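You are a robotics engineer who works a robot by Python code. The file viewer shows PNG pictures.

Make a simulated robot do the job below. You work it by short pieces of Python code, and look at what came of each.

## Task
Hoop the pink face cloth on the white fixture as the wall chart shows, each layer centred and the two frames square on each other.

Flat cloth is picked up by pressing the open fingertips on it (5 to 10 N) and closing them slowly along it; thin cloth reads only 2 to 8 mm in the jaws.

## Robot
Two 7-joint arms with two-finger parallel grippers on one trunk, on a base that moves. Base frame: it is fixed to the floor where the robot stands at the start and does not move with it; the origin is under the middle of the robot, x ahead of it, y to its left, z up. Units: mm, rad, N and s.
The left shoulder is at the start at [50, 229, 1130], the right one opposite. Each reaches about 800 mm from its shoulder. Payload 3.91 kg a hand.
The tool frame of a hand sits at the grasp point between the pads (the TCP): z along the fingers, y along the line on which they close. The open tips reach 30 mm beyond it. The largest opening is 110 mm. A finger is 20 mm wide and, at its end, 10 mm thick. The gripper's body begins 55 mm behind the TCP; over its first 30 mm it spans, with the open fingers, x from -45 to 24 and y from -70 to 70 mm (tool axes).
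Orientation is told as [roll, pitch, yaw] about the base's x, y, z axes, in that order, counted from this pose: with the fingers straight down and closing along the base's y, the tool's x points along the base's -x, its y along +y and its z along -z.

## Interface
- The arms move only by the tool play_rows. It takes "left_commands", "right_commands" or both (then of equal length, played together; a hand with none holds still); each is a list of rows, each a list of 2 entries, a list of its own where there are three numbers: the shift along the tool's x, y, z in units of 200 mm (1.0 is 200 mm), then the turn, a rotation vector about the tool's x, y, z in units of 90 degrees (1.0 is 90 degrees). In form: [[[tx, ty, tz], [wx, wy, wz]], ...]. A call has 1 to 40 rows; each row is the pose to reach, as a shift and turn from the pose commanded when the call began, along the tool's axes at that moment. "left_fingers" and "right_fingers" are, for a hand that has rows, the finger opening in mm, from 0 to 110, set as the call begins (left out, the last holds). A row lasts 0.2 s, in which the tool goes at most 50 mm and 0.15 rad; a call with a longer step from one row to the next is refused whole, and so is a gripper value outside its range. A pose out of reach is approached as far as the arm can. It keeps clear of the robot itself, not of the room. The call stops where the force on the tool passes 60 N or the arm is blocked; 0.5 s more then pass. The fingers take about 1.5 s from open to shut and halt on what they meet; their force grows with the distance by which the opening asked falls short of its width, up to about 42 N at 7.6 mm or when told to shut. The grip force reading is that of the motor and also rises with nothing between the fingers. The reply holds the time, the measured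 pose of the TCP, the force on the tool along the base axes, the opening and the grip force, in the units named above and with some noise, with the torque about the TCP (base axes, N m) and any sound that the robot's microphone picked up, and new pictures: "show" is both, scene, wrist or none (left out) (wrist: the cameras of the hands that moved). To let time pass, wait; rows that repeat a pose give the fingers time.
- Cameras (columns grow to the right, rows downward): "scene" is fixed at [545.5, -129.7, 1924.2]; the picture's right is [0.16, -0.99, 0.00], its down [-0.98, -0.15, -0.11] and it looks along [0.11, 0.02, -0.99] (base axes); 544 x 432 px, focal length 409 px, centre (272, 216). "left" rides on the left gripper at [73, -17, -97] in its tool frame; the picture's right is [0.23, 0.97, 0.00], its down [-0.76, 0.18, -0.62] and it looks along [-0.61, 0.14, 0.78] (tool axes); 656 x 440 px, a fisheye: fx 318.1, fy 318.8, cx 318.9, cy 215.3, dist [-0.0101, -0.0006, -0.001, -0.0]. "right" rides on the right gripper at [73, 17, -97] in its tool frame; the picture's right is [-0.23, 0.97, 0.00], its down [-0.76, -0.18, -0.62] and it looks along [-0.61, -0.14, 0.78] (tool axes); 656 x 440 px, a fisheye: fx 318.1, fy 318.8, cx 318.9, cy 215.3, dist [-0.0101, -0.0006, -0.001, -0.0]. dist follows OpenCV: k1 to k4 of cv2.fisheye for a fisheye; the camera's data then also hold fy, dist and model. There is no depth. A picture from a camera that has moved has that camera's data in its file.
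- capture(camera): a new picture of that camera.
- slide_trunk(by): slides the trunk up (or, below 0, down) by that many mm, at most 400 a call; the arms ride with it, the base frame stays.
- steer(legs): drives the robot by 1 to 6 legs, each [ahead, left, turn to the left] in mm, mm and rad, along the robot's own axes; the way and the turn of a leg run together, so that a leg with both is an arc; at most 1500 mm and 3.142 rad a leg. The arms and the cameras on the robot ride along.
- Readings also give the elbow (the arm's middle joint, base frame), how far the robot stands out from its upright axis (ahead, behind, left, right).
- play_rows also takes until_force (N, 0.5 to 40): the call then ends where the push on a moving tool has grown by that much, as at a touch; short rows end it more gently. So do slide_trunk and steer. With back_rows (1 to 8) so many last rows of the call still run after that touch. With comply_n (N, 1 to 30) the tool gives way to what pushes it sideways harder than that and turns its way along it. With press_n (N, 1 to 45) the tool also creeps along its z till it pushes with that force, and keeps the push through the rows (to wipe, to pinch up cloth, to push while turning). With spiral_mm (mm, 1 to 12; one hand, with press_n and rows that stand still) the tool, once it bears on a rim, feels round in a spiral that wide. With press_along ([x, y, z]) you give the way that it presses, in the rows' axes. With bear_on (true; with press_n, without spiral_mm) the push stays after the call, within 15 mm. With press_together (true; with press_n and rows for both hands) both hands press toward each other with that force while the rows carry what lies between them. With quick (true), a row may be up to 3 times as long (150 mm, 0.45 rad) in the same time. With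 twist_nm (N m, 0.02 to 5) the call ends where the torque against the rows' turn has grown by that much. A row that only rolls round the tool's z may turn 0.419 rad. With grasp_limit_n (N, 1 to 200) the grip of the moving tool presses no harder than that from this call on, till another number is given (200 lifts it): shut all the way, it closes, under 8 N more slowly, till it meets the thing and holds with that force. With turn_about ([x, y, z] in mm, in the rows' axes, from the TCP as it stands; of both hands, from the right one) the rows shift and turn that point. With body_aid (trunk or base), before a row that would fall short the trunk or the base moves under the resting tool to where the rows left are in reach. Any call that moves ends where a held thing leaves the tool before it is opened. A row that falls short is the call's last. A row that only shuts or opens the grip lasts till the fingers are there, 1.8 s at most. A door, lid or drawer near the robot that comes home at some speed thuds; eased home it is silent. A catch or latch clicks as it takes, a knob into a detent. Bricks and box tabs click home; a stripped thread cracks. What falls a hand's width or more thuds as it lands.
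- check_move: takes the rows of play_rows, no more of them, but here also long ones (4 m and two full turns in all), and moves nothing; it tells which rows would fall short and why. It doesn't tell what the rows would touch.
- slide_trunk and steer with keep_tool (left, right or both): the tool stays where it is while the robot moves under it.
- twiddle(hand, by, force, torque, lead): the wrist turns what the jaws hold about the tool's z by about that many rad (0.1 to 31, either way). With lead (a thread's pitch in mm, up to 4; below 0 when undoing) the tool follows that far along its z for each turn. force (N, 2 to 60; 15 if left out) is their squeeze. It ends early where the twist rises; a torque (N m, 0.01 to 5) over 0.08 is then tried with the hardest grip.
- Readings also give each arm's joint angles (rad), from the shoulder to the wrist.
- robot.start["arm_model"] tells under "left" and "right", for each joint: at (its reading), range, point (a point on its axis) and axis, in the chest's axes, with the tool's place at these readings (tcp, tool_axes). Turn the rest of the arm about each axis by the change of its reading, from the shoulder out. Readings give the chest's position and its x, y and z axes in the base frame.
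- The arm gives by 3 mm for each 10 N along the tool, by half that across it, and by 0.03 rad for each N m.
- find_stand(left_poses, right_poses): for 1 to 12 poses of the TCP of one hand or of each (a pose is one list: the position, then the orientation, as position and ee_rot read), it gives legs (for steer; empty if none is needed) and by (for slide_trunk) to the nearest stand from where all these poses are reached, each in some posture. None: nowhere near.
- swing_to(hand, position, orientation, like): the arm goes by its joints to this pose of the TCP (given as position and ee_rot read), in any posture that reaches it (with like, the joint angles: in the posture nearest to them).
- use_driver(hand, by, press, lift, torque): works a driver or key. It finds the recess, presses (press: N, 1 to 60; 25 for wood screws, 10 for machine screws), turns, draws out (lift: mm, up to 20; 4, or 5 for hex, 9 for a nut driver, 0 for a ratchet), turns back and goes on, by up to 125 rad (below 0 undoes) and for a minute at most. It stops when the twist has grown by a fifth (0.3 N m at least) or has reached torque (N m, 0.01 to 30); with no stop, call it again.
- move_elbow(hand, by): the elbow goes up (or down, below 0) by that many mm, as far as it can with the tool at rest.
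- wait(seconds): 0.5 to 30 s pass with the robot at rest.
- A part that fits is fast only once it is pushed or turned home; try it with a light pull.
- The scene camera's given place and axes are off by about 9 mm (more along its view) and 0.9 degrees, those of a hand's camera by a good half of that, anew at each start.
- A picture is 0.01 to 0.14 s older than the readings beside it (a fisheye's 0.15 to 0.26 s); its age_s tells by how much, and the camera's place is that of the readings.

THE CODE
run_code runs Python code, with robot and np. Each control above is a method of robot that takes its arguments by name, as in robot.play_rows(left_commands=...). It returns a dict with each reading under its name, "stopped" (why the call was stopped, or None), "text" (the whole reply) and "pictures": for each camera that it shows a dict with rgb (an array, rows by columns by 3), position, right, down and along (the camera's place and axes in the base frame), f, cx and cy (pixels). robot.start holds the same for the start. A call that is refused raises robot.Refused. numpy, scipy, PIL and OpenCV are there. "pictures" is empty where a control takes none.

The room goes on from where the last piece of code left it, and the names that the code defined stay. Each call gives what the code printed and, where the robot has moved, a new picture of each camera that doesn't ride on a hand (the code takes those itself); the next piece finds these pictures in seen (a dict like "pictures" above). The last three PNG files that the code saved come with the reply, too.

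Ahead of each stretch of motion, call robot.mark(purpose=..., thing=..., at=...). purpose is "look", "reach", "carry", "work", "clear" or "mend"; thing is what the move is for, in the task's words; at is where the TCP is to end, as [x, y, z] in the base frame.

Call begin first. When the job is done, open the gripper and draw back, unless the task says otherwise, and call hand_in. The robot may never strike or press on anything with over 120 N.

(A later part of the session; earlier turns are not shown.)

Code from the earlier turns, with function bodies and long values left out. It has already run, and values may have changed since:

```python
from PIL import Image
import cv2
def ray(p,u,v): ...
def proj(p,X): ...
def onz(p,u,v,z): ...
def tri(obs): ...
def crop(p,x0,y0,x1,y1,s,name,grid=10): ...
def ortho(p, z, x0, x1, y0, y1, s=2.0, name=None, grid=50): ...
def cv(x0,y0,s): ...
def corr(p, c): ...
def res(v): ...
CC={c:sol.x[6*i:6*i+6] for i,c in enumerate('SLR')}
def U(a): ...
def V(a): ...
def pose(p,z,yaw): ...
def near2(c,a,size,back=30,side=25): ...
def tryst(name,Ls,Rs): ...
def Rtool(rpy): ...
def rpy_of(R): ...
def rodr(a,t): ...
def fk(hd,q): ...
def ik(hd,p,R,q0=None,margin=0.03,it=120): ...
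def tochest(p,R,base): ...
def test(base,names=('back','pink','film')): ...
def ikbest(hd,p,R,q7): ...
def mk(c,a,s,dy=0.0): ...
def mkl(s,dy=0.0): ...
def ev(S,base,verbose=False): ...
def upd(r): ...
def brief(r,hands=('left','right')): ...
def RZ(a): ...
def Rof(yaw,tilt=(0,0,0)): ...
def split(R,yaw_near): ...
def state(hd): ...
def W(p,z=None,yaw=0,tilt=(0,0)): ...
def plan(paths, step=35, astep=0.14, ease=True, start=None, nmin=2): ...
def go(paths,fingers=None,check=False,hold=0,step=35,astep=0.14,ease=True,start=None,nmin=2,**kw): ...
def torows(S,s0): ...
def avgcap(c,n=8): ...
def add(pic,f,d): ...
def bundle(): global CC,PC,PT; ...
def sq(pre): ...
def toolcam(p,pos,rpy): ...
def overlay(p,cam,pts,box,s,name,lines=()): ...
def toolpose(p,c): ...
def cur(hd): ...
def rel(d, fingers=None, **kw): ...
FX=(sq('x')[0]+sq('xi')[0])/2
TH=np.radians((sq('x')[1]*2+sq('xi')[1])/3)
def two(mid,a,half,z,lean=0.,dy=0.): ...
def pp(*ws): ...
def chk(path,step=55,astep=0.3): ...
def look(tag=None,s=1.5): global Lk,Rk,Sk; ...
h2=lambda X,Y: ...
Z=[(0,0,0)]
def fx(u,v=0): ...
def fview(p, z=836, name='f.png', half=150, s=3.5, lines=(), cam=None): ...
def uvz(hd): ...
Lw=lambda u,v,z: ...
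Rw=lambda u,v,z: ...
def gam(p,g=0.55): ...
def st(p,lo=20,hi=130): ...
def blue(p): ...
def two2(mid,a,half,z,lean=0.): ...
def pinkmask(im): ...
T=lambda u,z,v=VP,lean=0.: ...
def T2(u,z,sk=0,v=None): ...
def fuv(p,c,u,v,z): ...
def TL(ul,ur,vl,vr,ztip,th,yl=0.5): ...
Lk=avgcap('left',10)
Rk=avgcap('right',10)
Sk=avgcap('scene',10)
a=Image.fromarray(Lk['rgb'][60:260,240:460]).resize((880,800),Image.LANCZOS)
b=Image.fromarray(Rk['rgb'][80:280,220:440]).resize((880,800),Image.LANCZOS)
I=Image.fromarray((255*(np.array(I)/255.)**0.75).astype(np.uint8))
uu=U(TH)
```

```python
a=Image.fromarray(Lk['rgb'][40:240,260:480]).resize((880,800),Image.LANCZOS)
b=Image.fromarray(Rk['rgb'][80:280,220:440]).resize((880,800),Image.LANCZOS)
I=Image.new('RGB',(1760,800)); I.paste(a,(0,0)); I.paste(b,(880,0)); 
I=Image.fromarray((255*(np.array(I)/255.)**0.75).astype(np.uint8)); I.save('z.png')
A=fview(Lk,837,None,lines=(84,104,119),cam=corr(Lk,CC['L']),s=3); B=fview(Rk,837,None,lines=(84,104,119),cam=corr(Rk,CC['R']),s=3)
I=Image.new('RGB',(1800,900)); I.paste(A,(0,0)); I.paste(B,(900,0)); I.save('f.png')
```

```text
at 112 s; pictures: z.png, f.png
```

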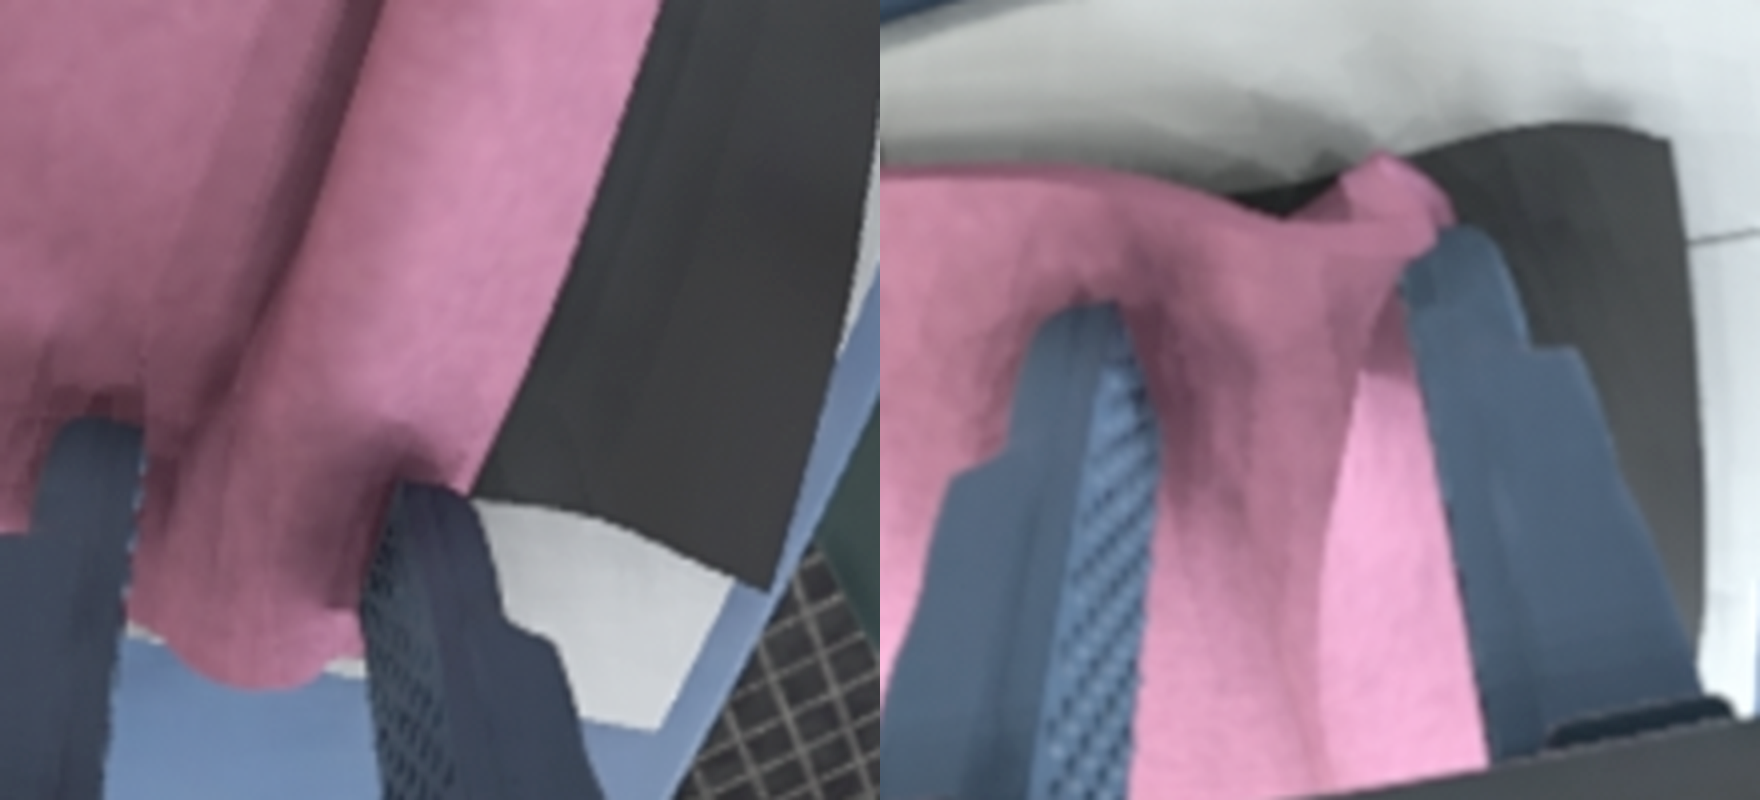

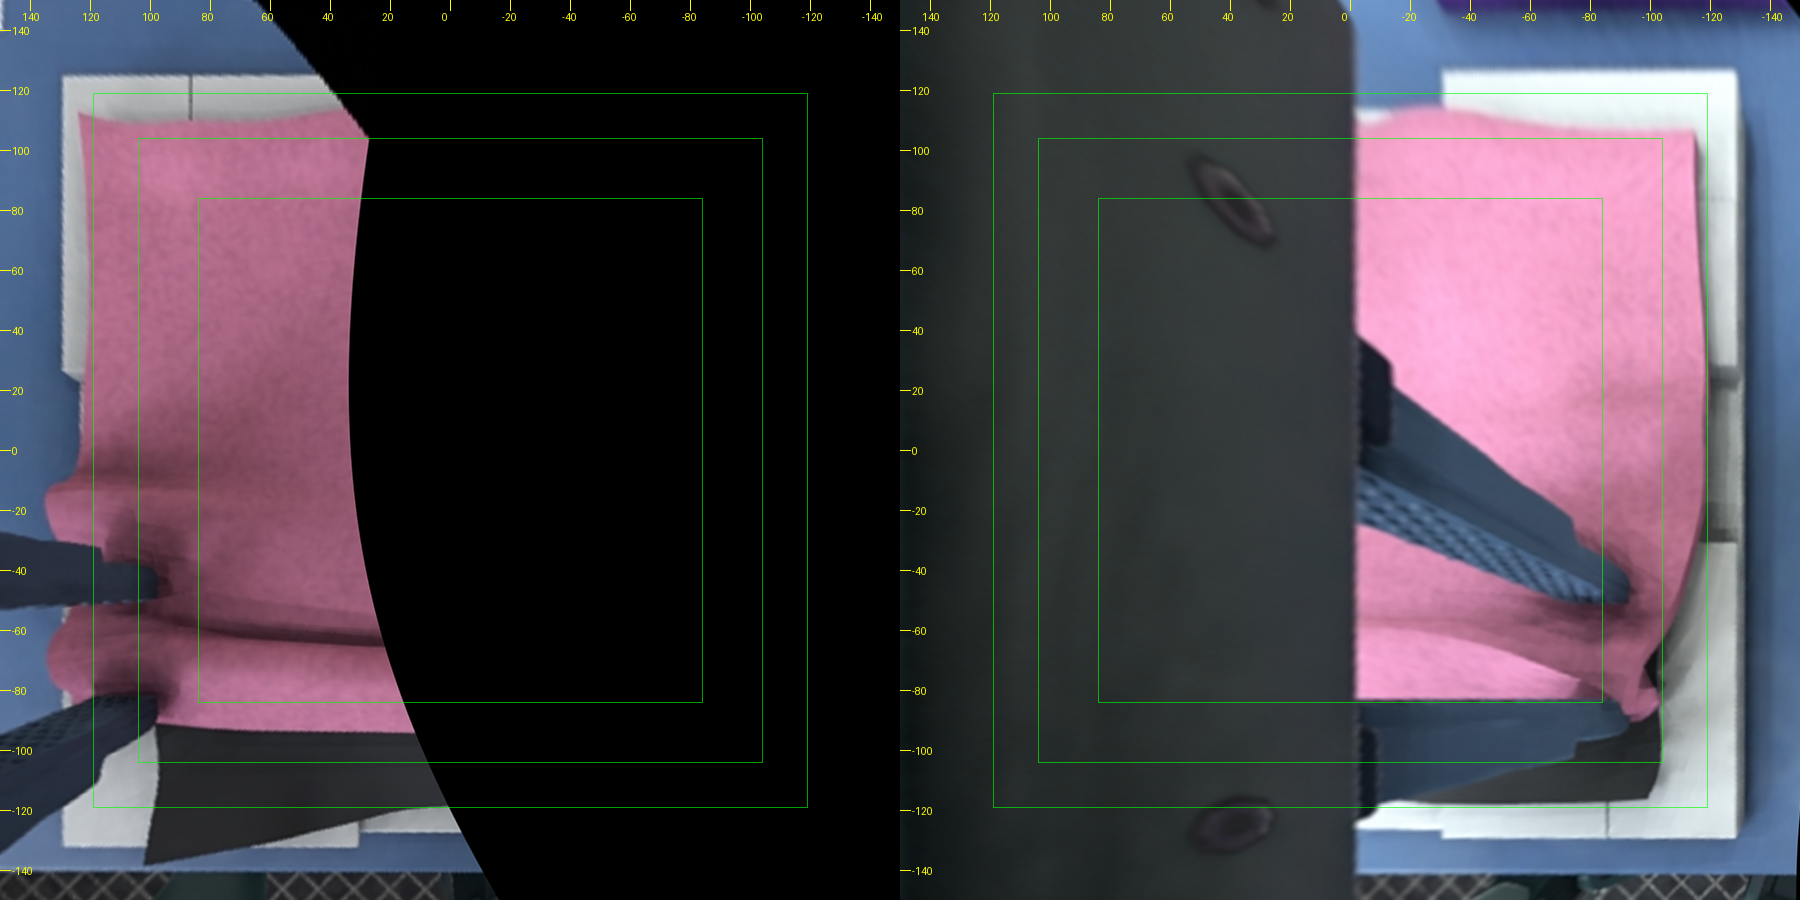

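```python
robot.mark(purpose='mend',thing='pink face cloth',at=[float(x) for x in np.r_[fx(-50,104)[:2],871]])
r=rel({'left':[uu*3,uu*8,uu*13,uu*15],'right':[uu*3,uu*8,uu*12,uu*13]},press_n=7)
print(uvz('left'),uvz('right'))
def look2(z=837):
    look(s=1.5)
    A=fview(Lk,z,None,lines=(84,104,119),cam=corr(Lk,CC['L']),s=2); B=fview(Rk,z,None,lines=(84,104,119),cam=corr(Rk,CC['R']),s=2)
    C=fview(Sk,838,None,lines=(84,104,119),s=4)
    I=Image.new('RGB',(1800,1200)); I.paste(A,(0,0)); I.paste(B,(0,600)); I.paste(C,(600,0)); I.save('f.png')
    import os; os.remove('o.png')
look2()
```

```text
t 113.4 stopped None
  left [500.1, -32.5, 870.8] [0.009, 0.002, 1.63] F [-1.5, -1.0, 7.6] T [-0.03, 0.09, -0.03] open 30.1 gf 0.1 q [ 1.09  0.79 -1.56  2.1  -2.02  1.46  0.03] el [475.9, 266.3, 1101.8]
  right [506.1, -222.0, 870.5] [0.001, -0.001, 1.638] F [-1.3, -0.1, 6.3] T [-0.04, 0.08, -0.03] open 30.3 gf 0.2 q [ 1.21  0.39 -1.64  1.78 -1.94  1.44  2.73] el [391.7, -498.4, 1105.8]
[-51.447 104.689 870.596] [-57.439 -85.574 870.68 ]
at 113 s; pictures: scene, h.png, f.png
```

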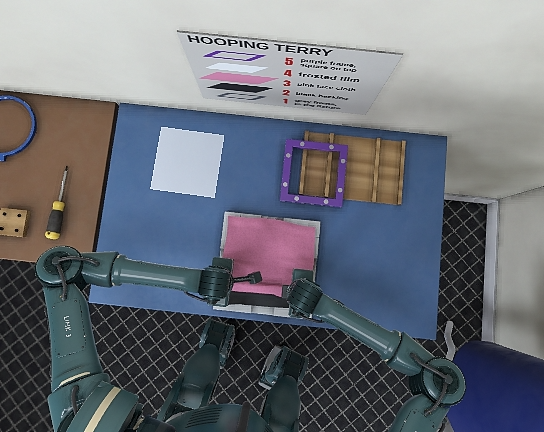

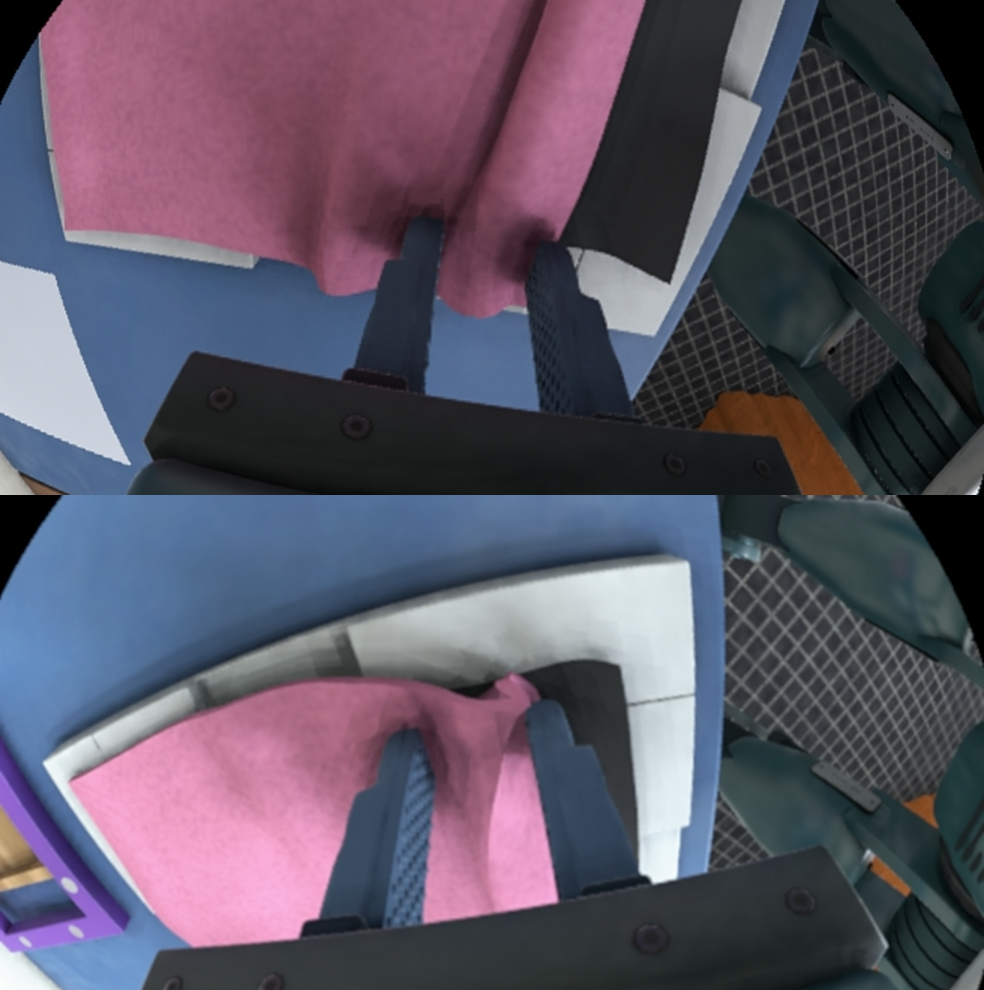

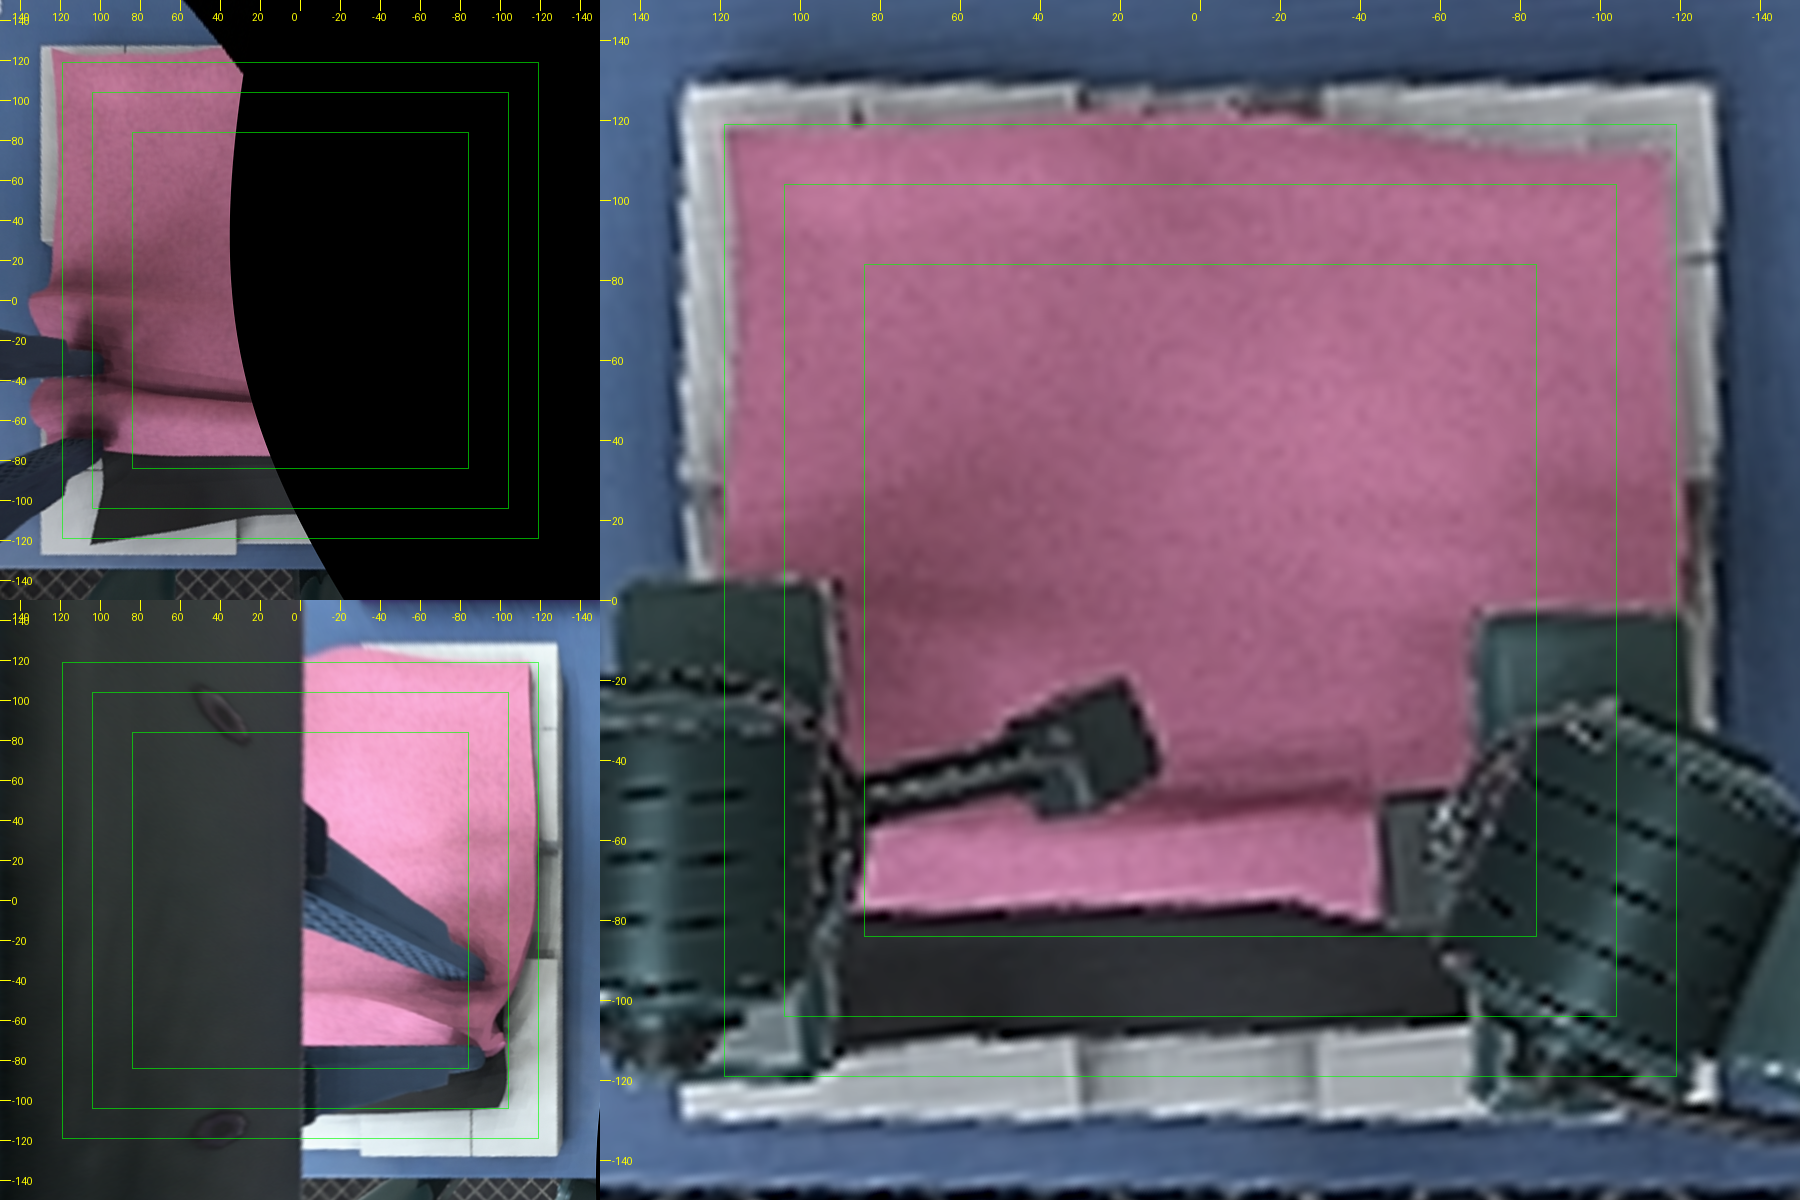

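```python
robot.mark(purpose='mend',thing='pink face cloth',at=[float(x) for x in np.r_[fx(-57,-86)[:2],905]])
zz=np.array([0,0,1.])
r=rel({'right':[zz*8,zz*22,zz*32,zz*36]},fingers={'right':36})
print(uvz('left'),uvz('right'))
look2()
```

```text
t 114.5 stopped None
  right [506.2, -225.7, 903.0] [0.0, -0.001, 1.638] F [0.3, -0.7, -0.3] T [0.01, 0.01, 0.01] open 36.1 gf 0.1 q [ 1.26  0.41 -1.6   1.84 -1.88  1.5   2.75] el [392.3, -501.3, 1121.3]
[-51.054 104.727 870.558] [-57.639 -88.685 903.28 ]
at 115 s; pictures: scene, h.png, f.png
```

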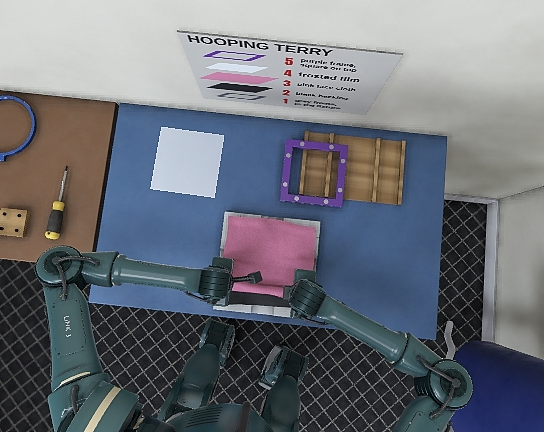

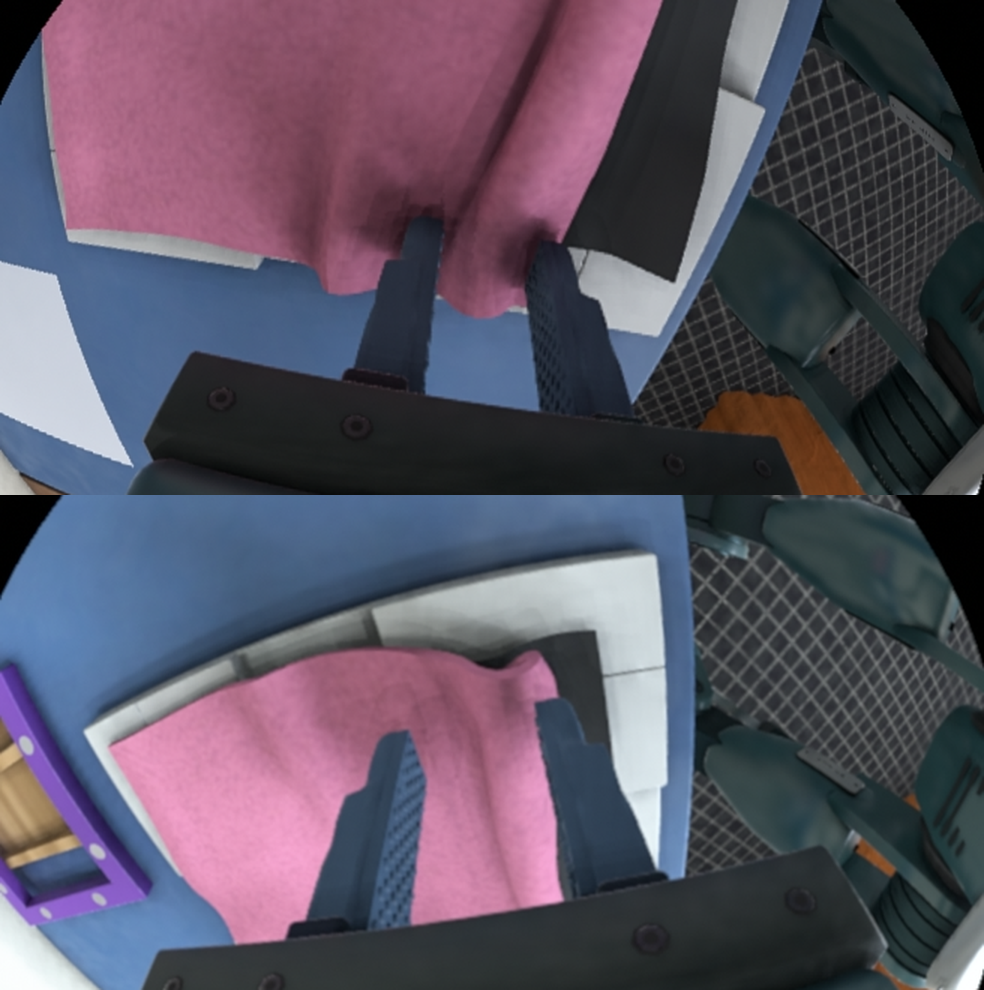

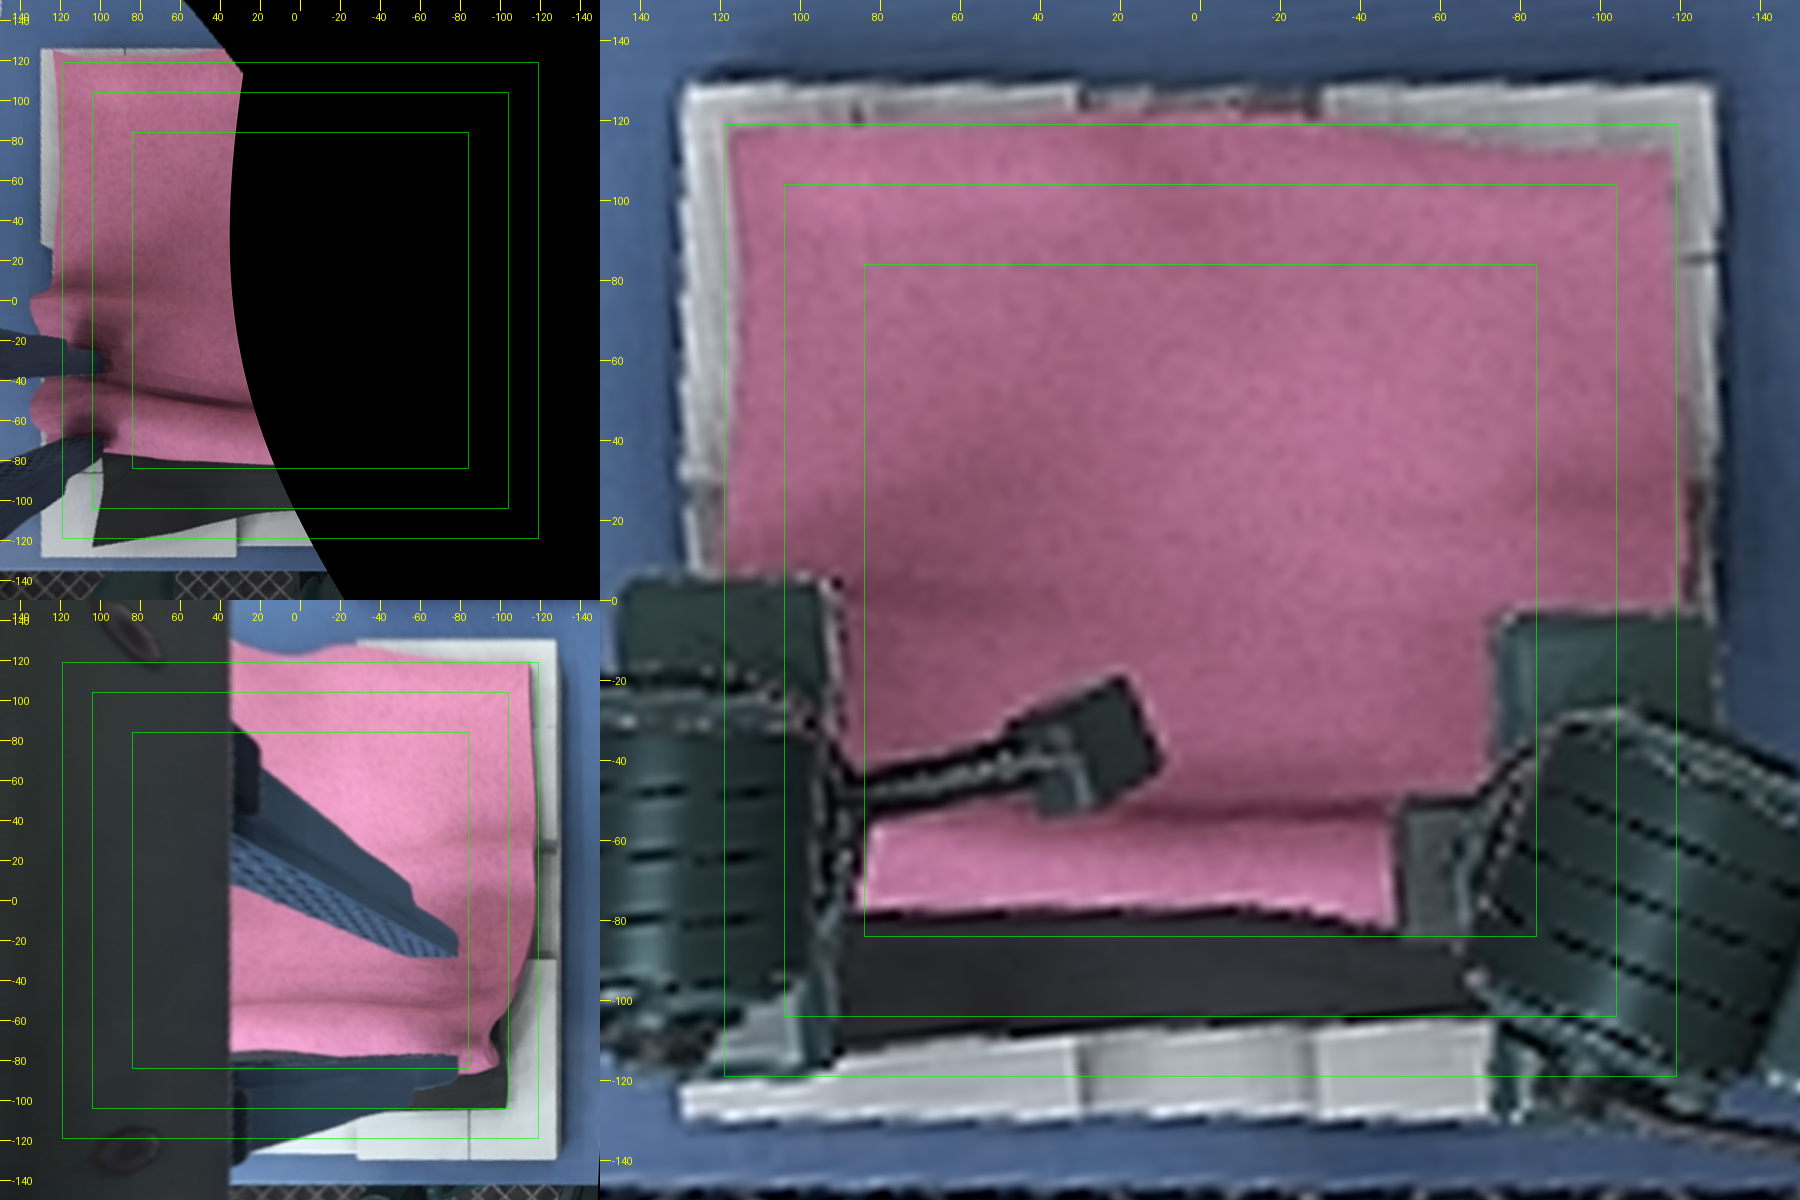

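```python
Rk=avgcap('right',8); Lk=avgcap('left',8)
b=Image.fromarray(Rk['rgb'][70:190,270:430]).resize((1120,840),Image.BICUBIC)
arr=np.array(b).astype(float); 
Image.fromarray(np.clip((arr-40)*1.25,0,255).astype(np.uint8)).save('z.png')
Image.fromarray(Lk['rgb'][0:240,240:500]).resize((1040,960),Image.LANCZOS).save('y.png')
```

```text
at 115 s; pictures: z.png, y.png
```

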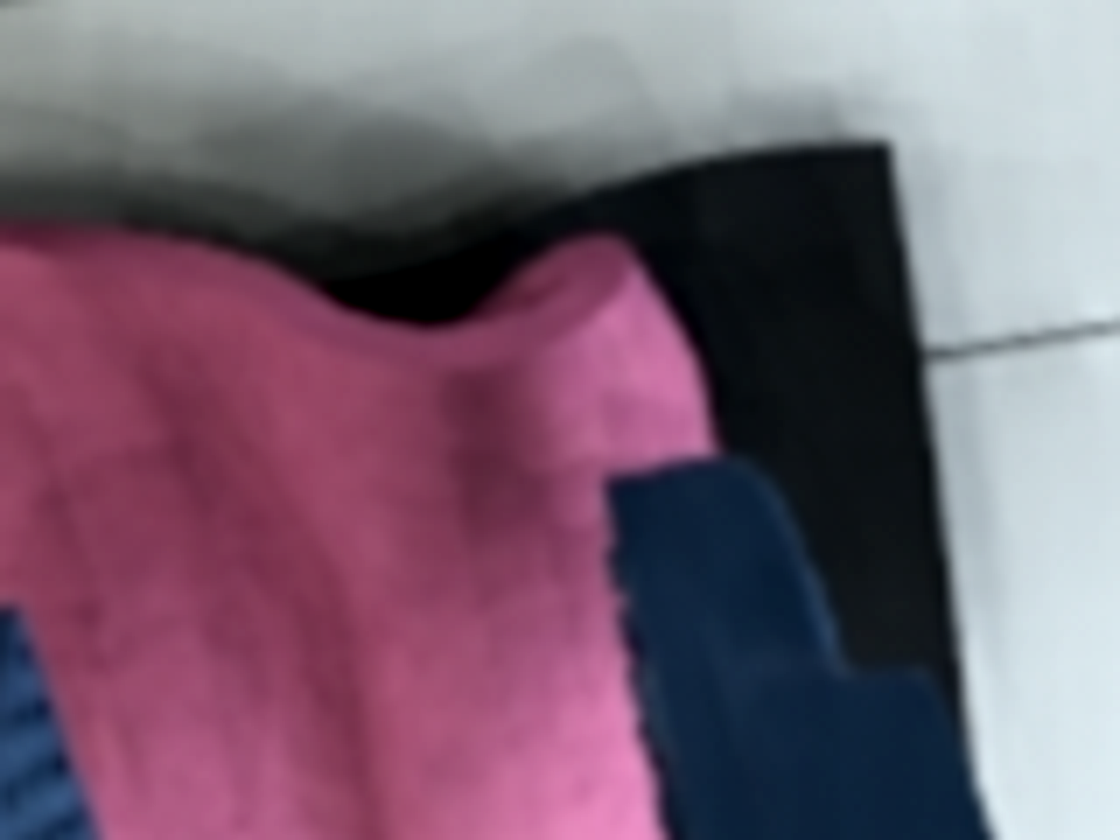

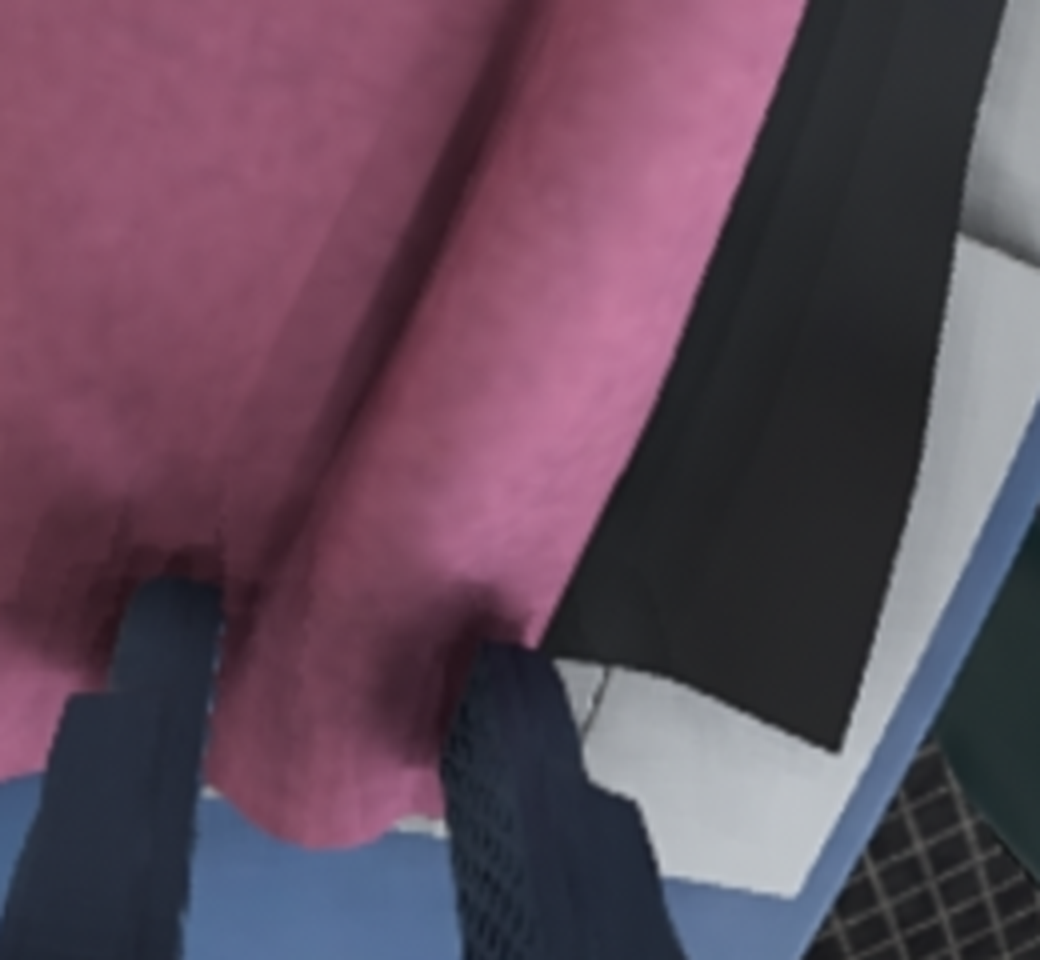

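```python
R0=Rk
robot.mark(purpose='mend',thing='pink face cloth',at=[float(x) for x in np.r_[fx(-58,-58)[:2],900]])
r=go({'right':[W(fx(-58,-58),900,TH-1.5*np.pi)]},fingers={'right':40},step=15)
print(uvz('left'),uvz('right'))
look2()
b=Image.fromarray(Rk['rgb'][30:190,240:440]).resize((1200,960),Image.BICUBIC)
arr=np.array(b).astype(float); 
Image.fromarray(np.clip((arr-20)*1.15,0,255).astype(np.uint8)).save('z.png')
```

```text
t 115.6 stopped None
  right [505.5, -193.7, 899.6] [0.001, -0.001, 1.636] F [-0.9, 0.6, 0.6] T [-0.03, 0.0, 0.03] open 40.2 gf 0.0 q [ 1.25  0.31 -1.6   1.79 -1.9   1.51  2.8 ] el [405.7, -476.7, 1116.6]
[-51.053 104.723 870.556] [-56.757 -56.628 899.558]
at 116 s; pictures: scene, h.png, f.png, z.png
```

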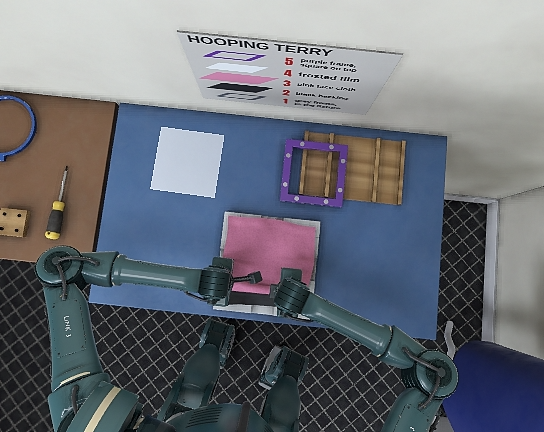

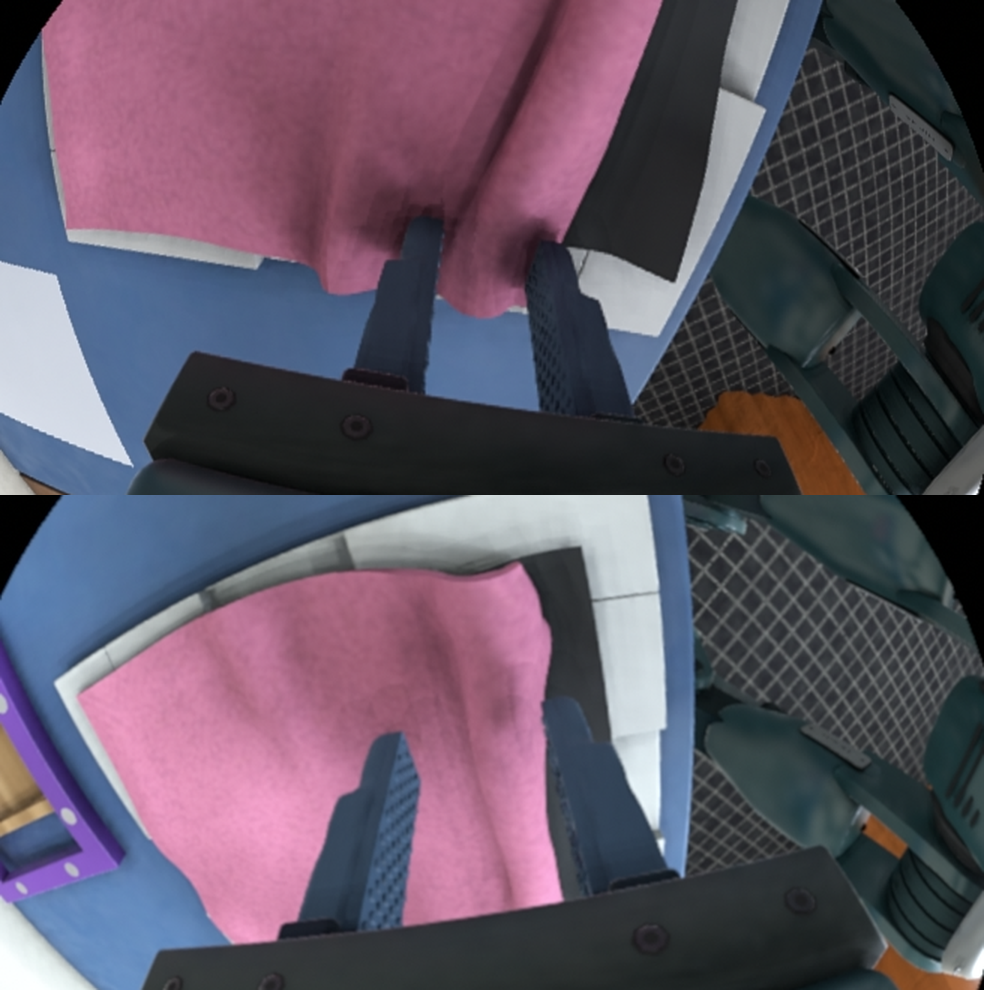

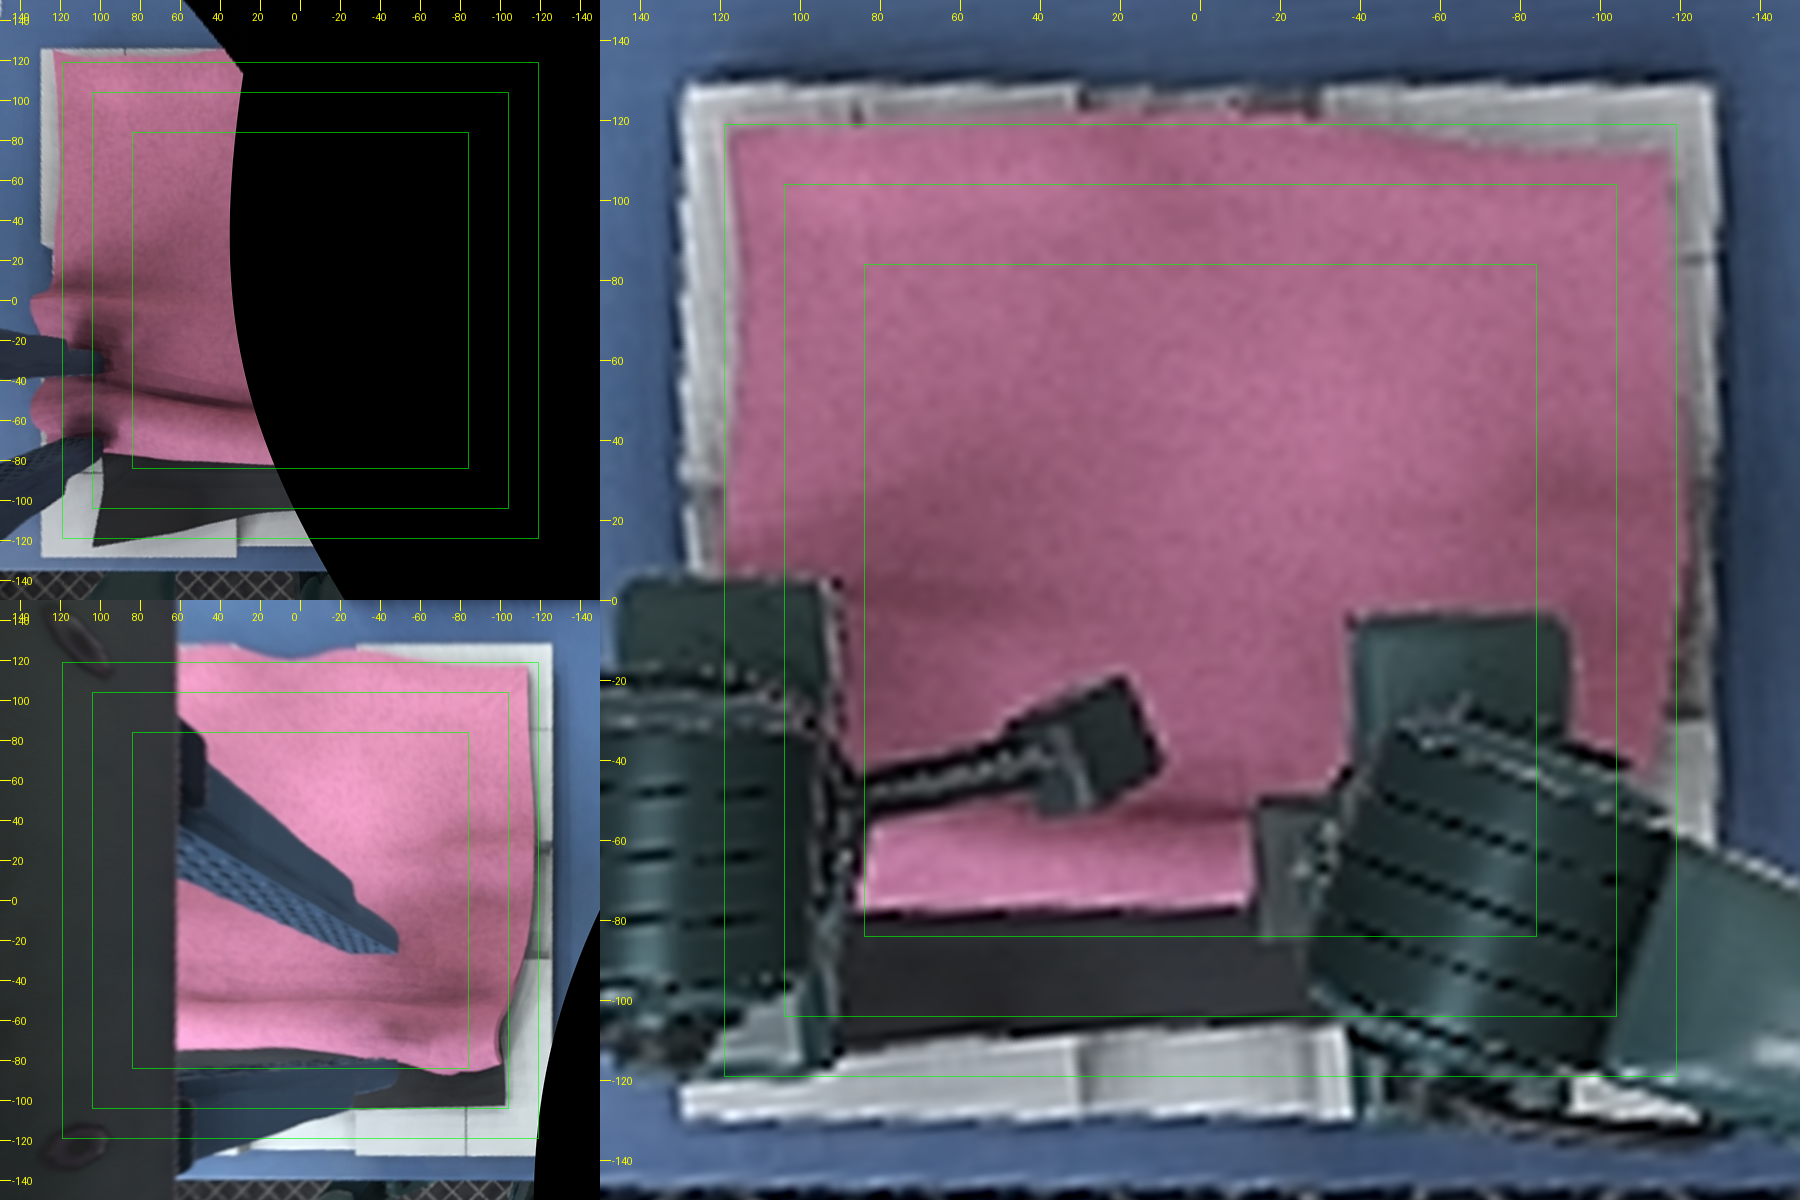

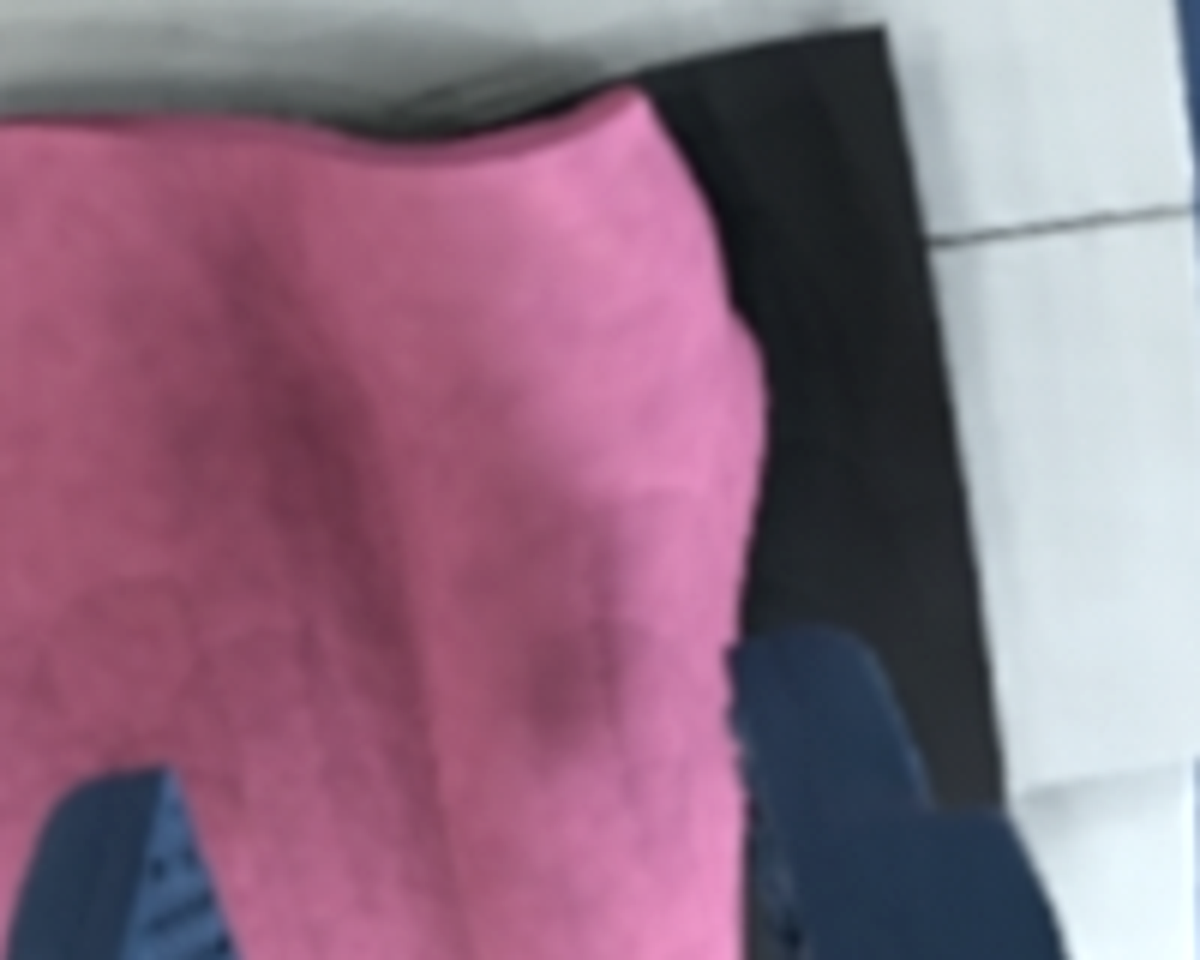

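```python
from scipy import ndimage as ndi
def sweep(pA,cA,pB,cB,u0,u1,v0,v1,zs,res=0.5,win=6,hp=2.0):
    us=np.arange(u1,u0,-res); vs=np.arange(v1,v0,-res)
    uu_,vv_=np.meshgrid(us,vs,indexing='ij'); X=FX[:2]+uu_[...,None]*U(TH)[:2]+vv_[...,None]*V(TH)[:2]
    ca,cb=corr(pA,CC[cA]),corr(pB,CC[cB])
    ga=pA['rgb'].astype(np.float32).sum(2); gb=pB['rgb'].astype(np.float32).sum(2)
    out=[]
    for z in zs:
        P=np.dstack([X,np.full_like(uu_,z)]); ims=[]
        for g,c in ((ga,ca),(gb,cb)):
            uv=proj(c,P).astype(np.float32); I=cv2.remap(g,uv[...,0],uv[...,1],cv2.INTER_CUBIC)
            I=ndi.gaussian_filter(I,0.5/res)-ndi.gaussian_filter(I,hp/res); I=I/np.sqrt(ndi.gaussian_filter(I*I,2/res)+1); ims.append(I)
        a,b=ims; s=win/2/res
        out.append(ndi.gaussian_filter(a*b,s)/np.sqrt(ndi.gaussian_filter(a*a,s)*ndi.gaussian_filter(b*b,s)+1e-6))
    out=np.array(out); return us,vs,np.array(zs)[out.argmax(0)],out.max(0)
us,vs,Hm,Q=sweep(R0,'R',Rk,'R',-110,60,-125,20,np.arange(825,880,1.0),win=8)
print('    v',' '.join('%4d'%v for v in vs[::20]))
for i in range(0,len(us),10):
    print('%5d'%us[i],' '.join(('%4d'%(Hm[i,j]-835) if Q[i,j]>0.45 else '   .') for j in range(0,len(vs),20)))
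```

```text
v   20   10    0  -10  -20  -30  -40  -50  -60  -70  -80  -90 -100 -110 -120
   60    2    5    8    4    0    2    1    0    2   -3   -3   -2   -2   -4   -4
   55    .    .    .    4    0    2    1    0    2   -2   -3   -3   -4   -4   -5
   50    .    .    .    .    1    3    0   -1   -1   -1   -2   -3   -3   -3   -5
   45    .    .    .    .    0    2   -1   -2   -1   -1   -3   -2   -2   -2   -4
   40    .    .    .    .    .   -1   -1   -1    0    0   -2   -1   -1   -1   -4
   35   29    .    .    .    .   -2   -1    0    1    0    0    0    1    1   -2
   30   29    .    .   -6    .    .   -1    0    1    1    2    2    3    3   -1
   25    .    .    .    2    .    .    .    1    2    3    4    4    5    4    1
   20    .    .    .    5   -5    .    .    2    2    3    5    4    4    4    2
   15    .    .    .    8   12    .    .    .    2    2    2    3    3    1   -1
   10    .    .    .    .   14    .    .    .    0    2    1    2    1    0   -3
    5    .    .    .    .   35    .    .    .   -2    1    0   -1   -2   -2   -6
    0    .    .    .    .   35    .    .    .   -1    1   -3   -2   -3   -5  -10
   -5    .    .    .    .    .   41    .    .    2    .   -3   -3   -4   -7  -10
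  -10    .    .    .    .    .    .    .    .    .    .   -2   -3   -5   -7  -10
  -15   10    .    .    .    .    .    .    5    .    .    .   -3   -4   -6  -10
  -20    1    1    9    .    .    .    .    6    .    .    .   -2   -3   -6  -10
  -25    3    1   -1    .    .    .    .   39    .    .    .   -1   -2   -5  -10
  -30    2    1    0   -3    1   -6   -2    .    .    .    .    0   -2   -4   -3
  -35    1    1    1   -2   -2   -2   -1   -1    .    1    .    .   -4   -4    5
  -40    6    1    2    0   -1   -1    0   -1    1    0   -1    0   -3  -10    .
  -45    5    0    3    2    0    1    2    0    4    .    0    2    0  -10   10
  -50    7   -1    4    7   11   27   20   42   25   41   -1    4    2   -8    0
  -55   38    .   -9   30   29   30   44   30   31   42   -1    4    3  -10    0
  -60   38    .    .   31   33   30   30   30    .   25   32   23   11  -10   -4
  -65    .    .    .   31   34   31   31   31    .   25    .    .   15  -10   36
  -70   12    .    .   30   33   33   35   32    .    .    .    .   15  -10    .
  -75    4   11   18   25   -7   35   44   44   44    .    .    .    2  -10    .
  -80   40    .    .    .   -9    6   26   42   44    .    .   -3   -1  -10    .
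  -85   40    .    .    .   -7    7   18    .    .    .  -10   -6   -4   -7    .
  -90    .    .   -6    5    .    .    .    .    .    .  -10   -9   -5   -4    .
  -95    .  -10   -5    .    .    .    .    .    .    .    .    .   -5   -4    .
 -100   19    .    .    .    .    .    .    .    .    .    .    .   -5    .    .
 -105   19    .    .    .    .    .    .    .    .   39   42    .   -5    .    .
at 116 s; pictures: none, as the robot has not moved
```

```python
robot.mark(purpose='mend',thing='pink face cloth',at=[float(x) for x in np.r_[fx(-68,-75)[:2],885]])
r=go({'right':[W(fx(-67,-70),899,TH-1.5*np.pi),W(fx(-68,-75),885,TH-1.5*np.pi)]},fingers={'right':46},step=12)
r=rel({'right':Z},fingers={'right':0},grasp_limit_n=6)
print(uvz('left'),uvz('right'))
look2()
```

```text
t 116.7 stopped None
  right [494.9, -211.9, 885.7] [0.001, 0.001, 1.638] F [-0.3, -0.6, 0.3] T [-0.01, -0.04, 0.02] open 46.3 gf 0.0 q [ 1.22  0.38 -1.62  1.84 -1.93  1.49  2.79] el [395.0, -497.0, 1106.4]
t 119.7 stopped None
  right [494.9, -211.6, 886.1] [0.003, 0.001, 1.638] F [-0.2, 0.1, 0.2] T [0.02, 0.02, 0.03] open 10.3 gf 5.5 q [ 1.22  0.38 -1.62  1.84 -1.93  1.49  2.79] el [395.0, -494.5, 1107.3]
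  left_mean force [-1.73, -0.03, 7.54]
  right_mean force [0.09, 0.11, 0.06]
[-51.055 104.678 870.559] [-67.914 -74.662 886.392]
at 120 s; pictures: scene, h.png, f.png
```

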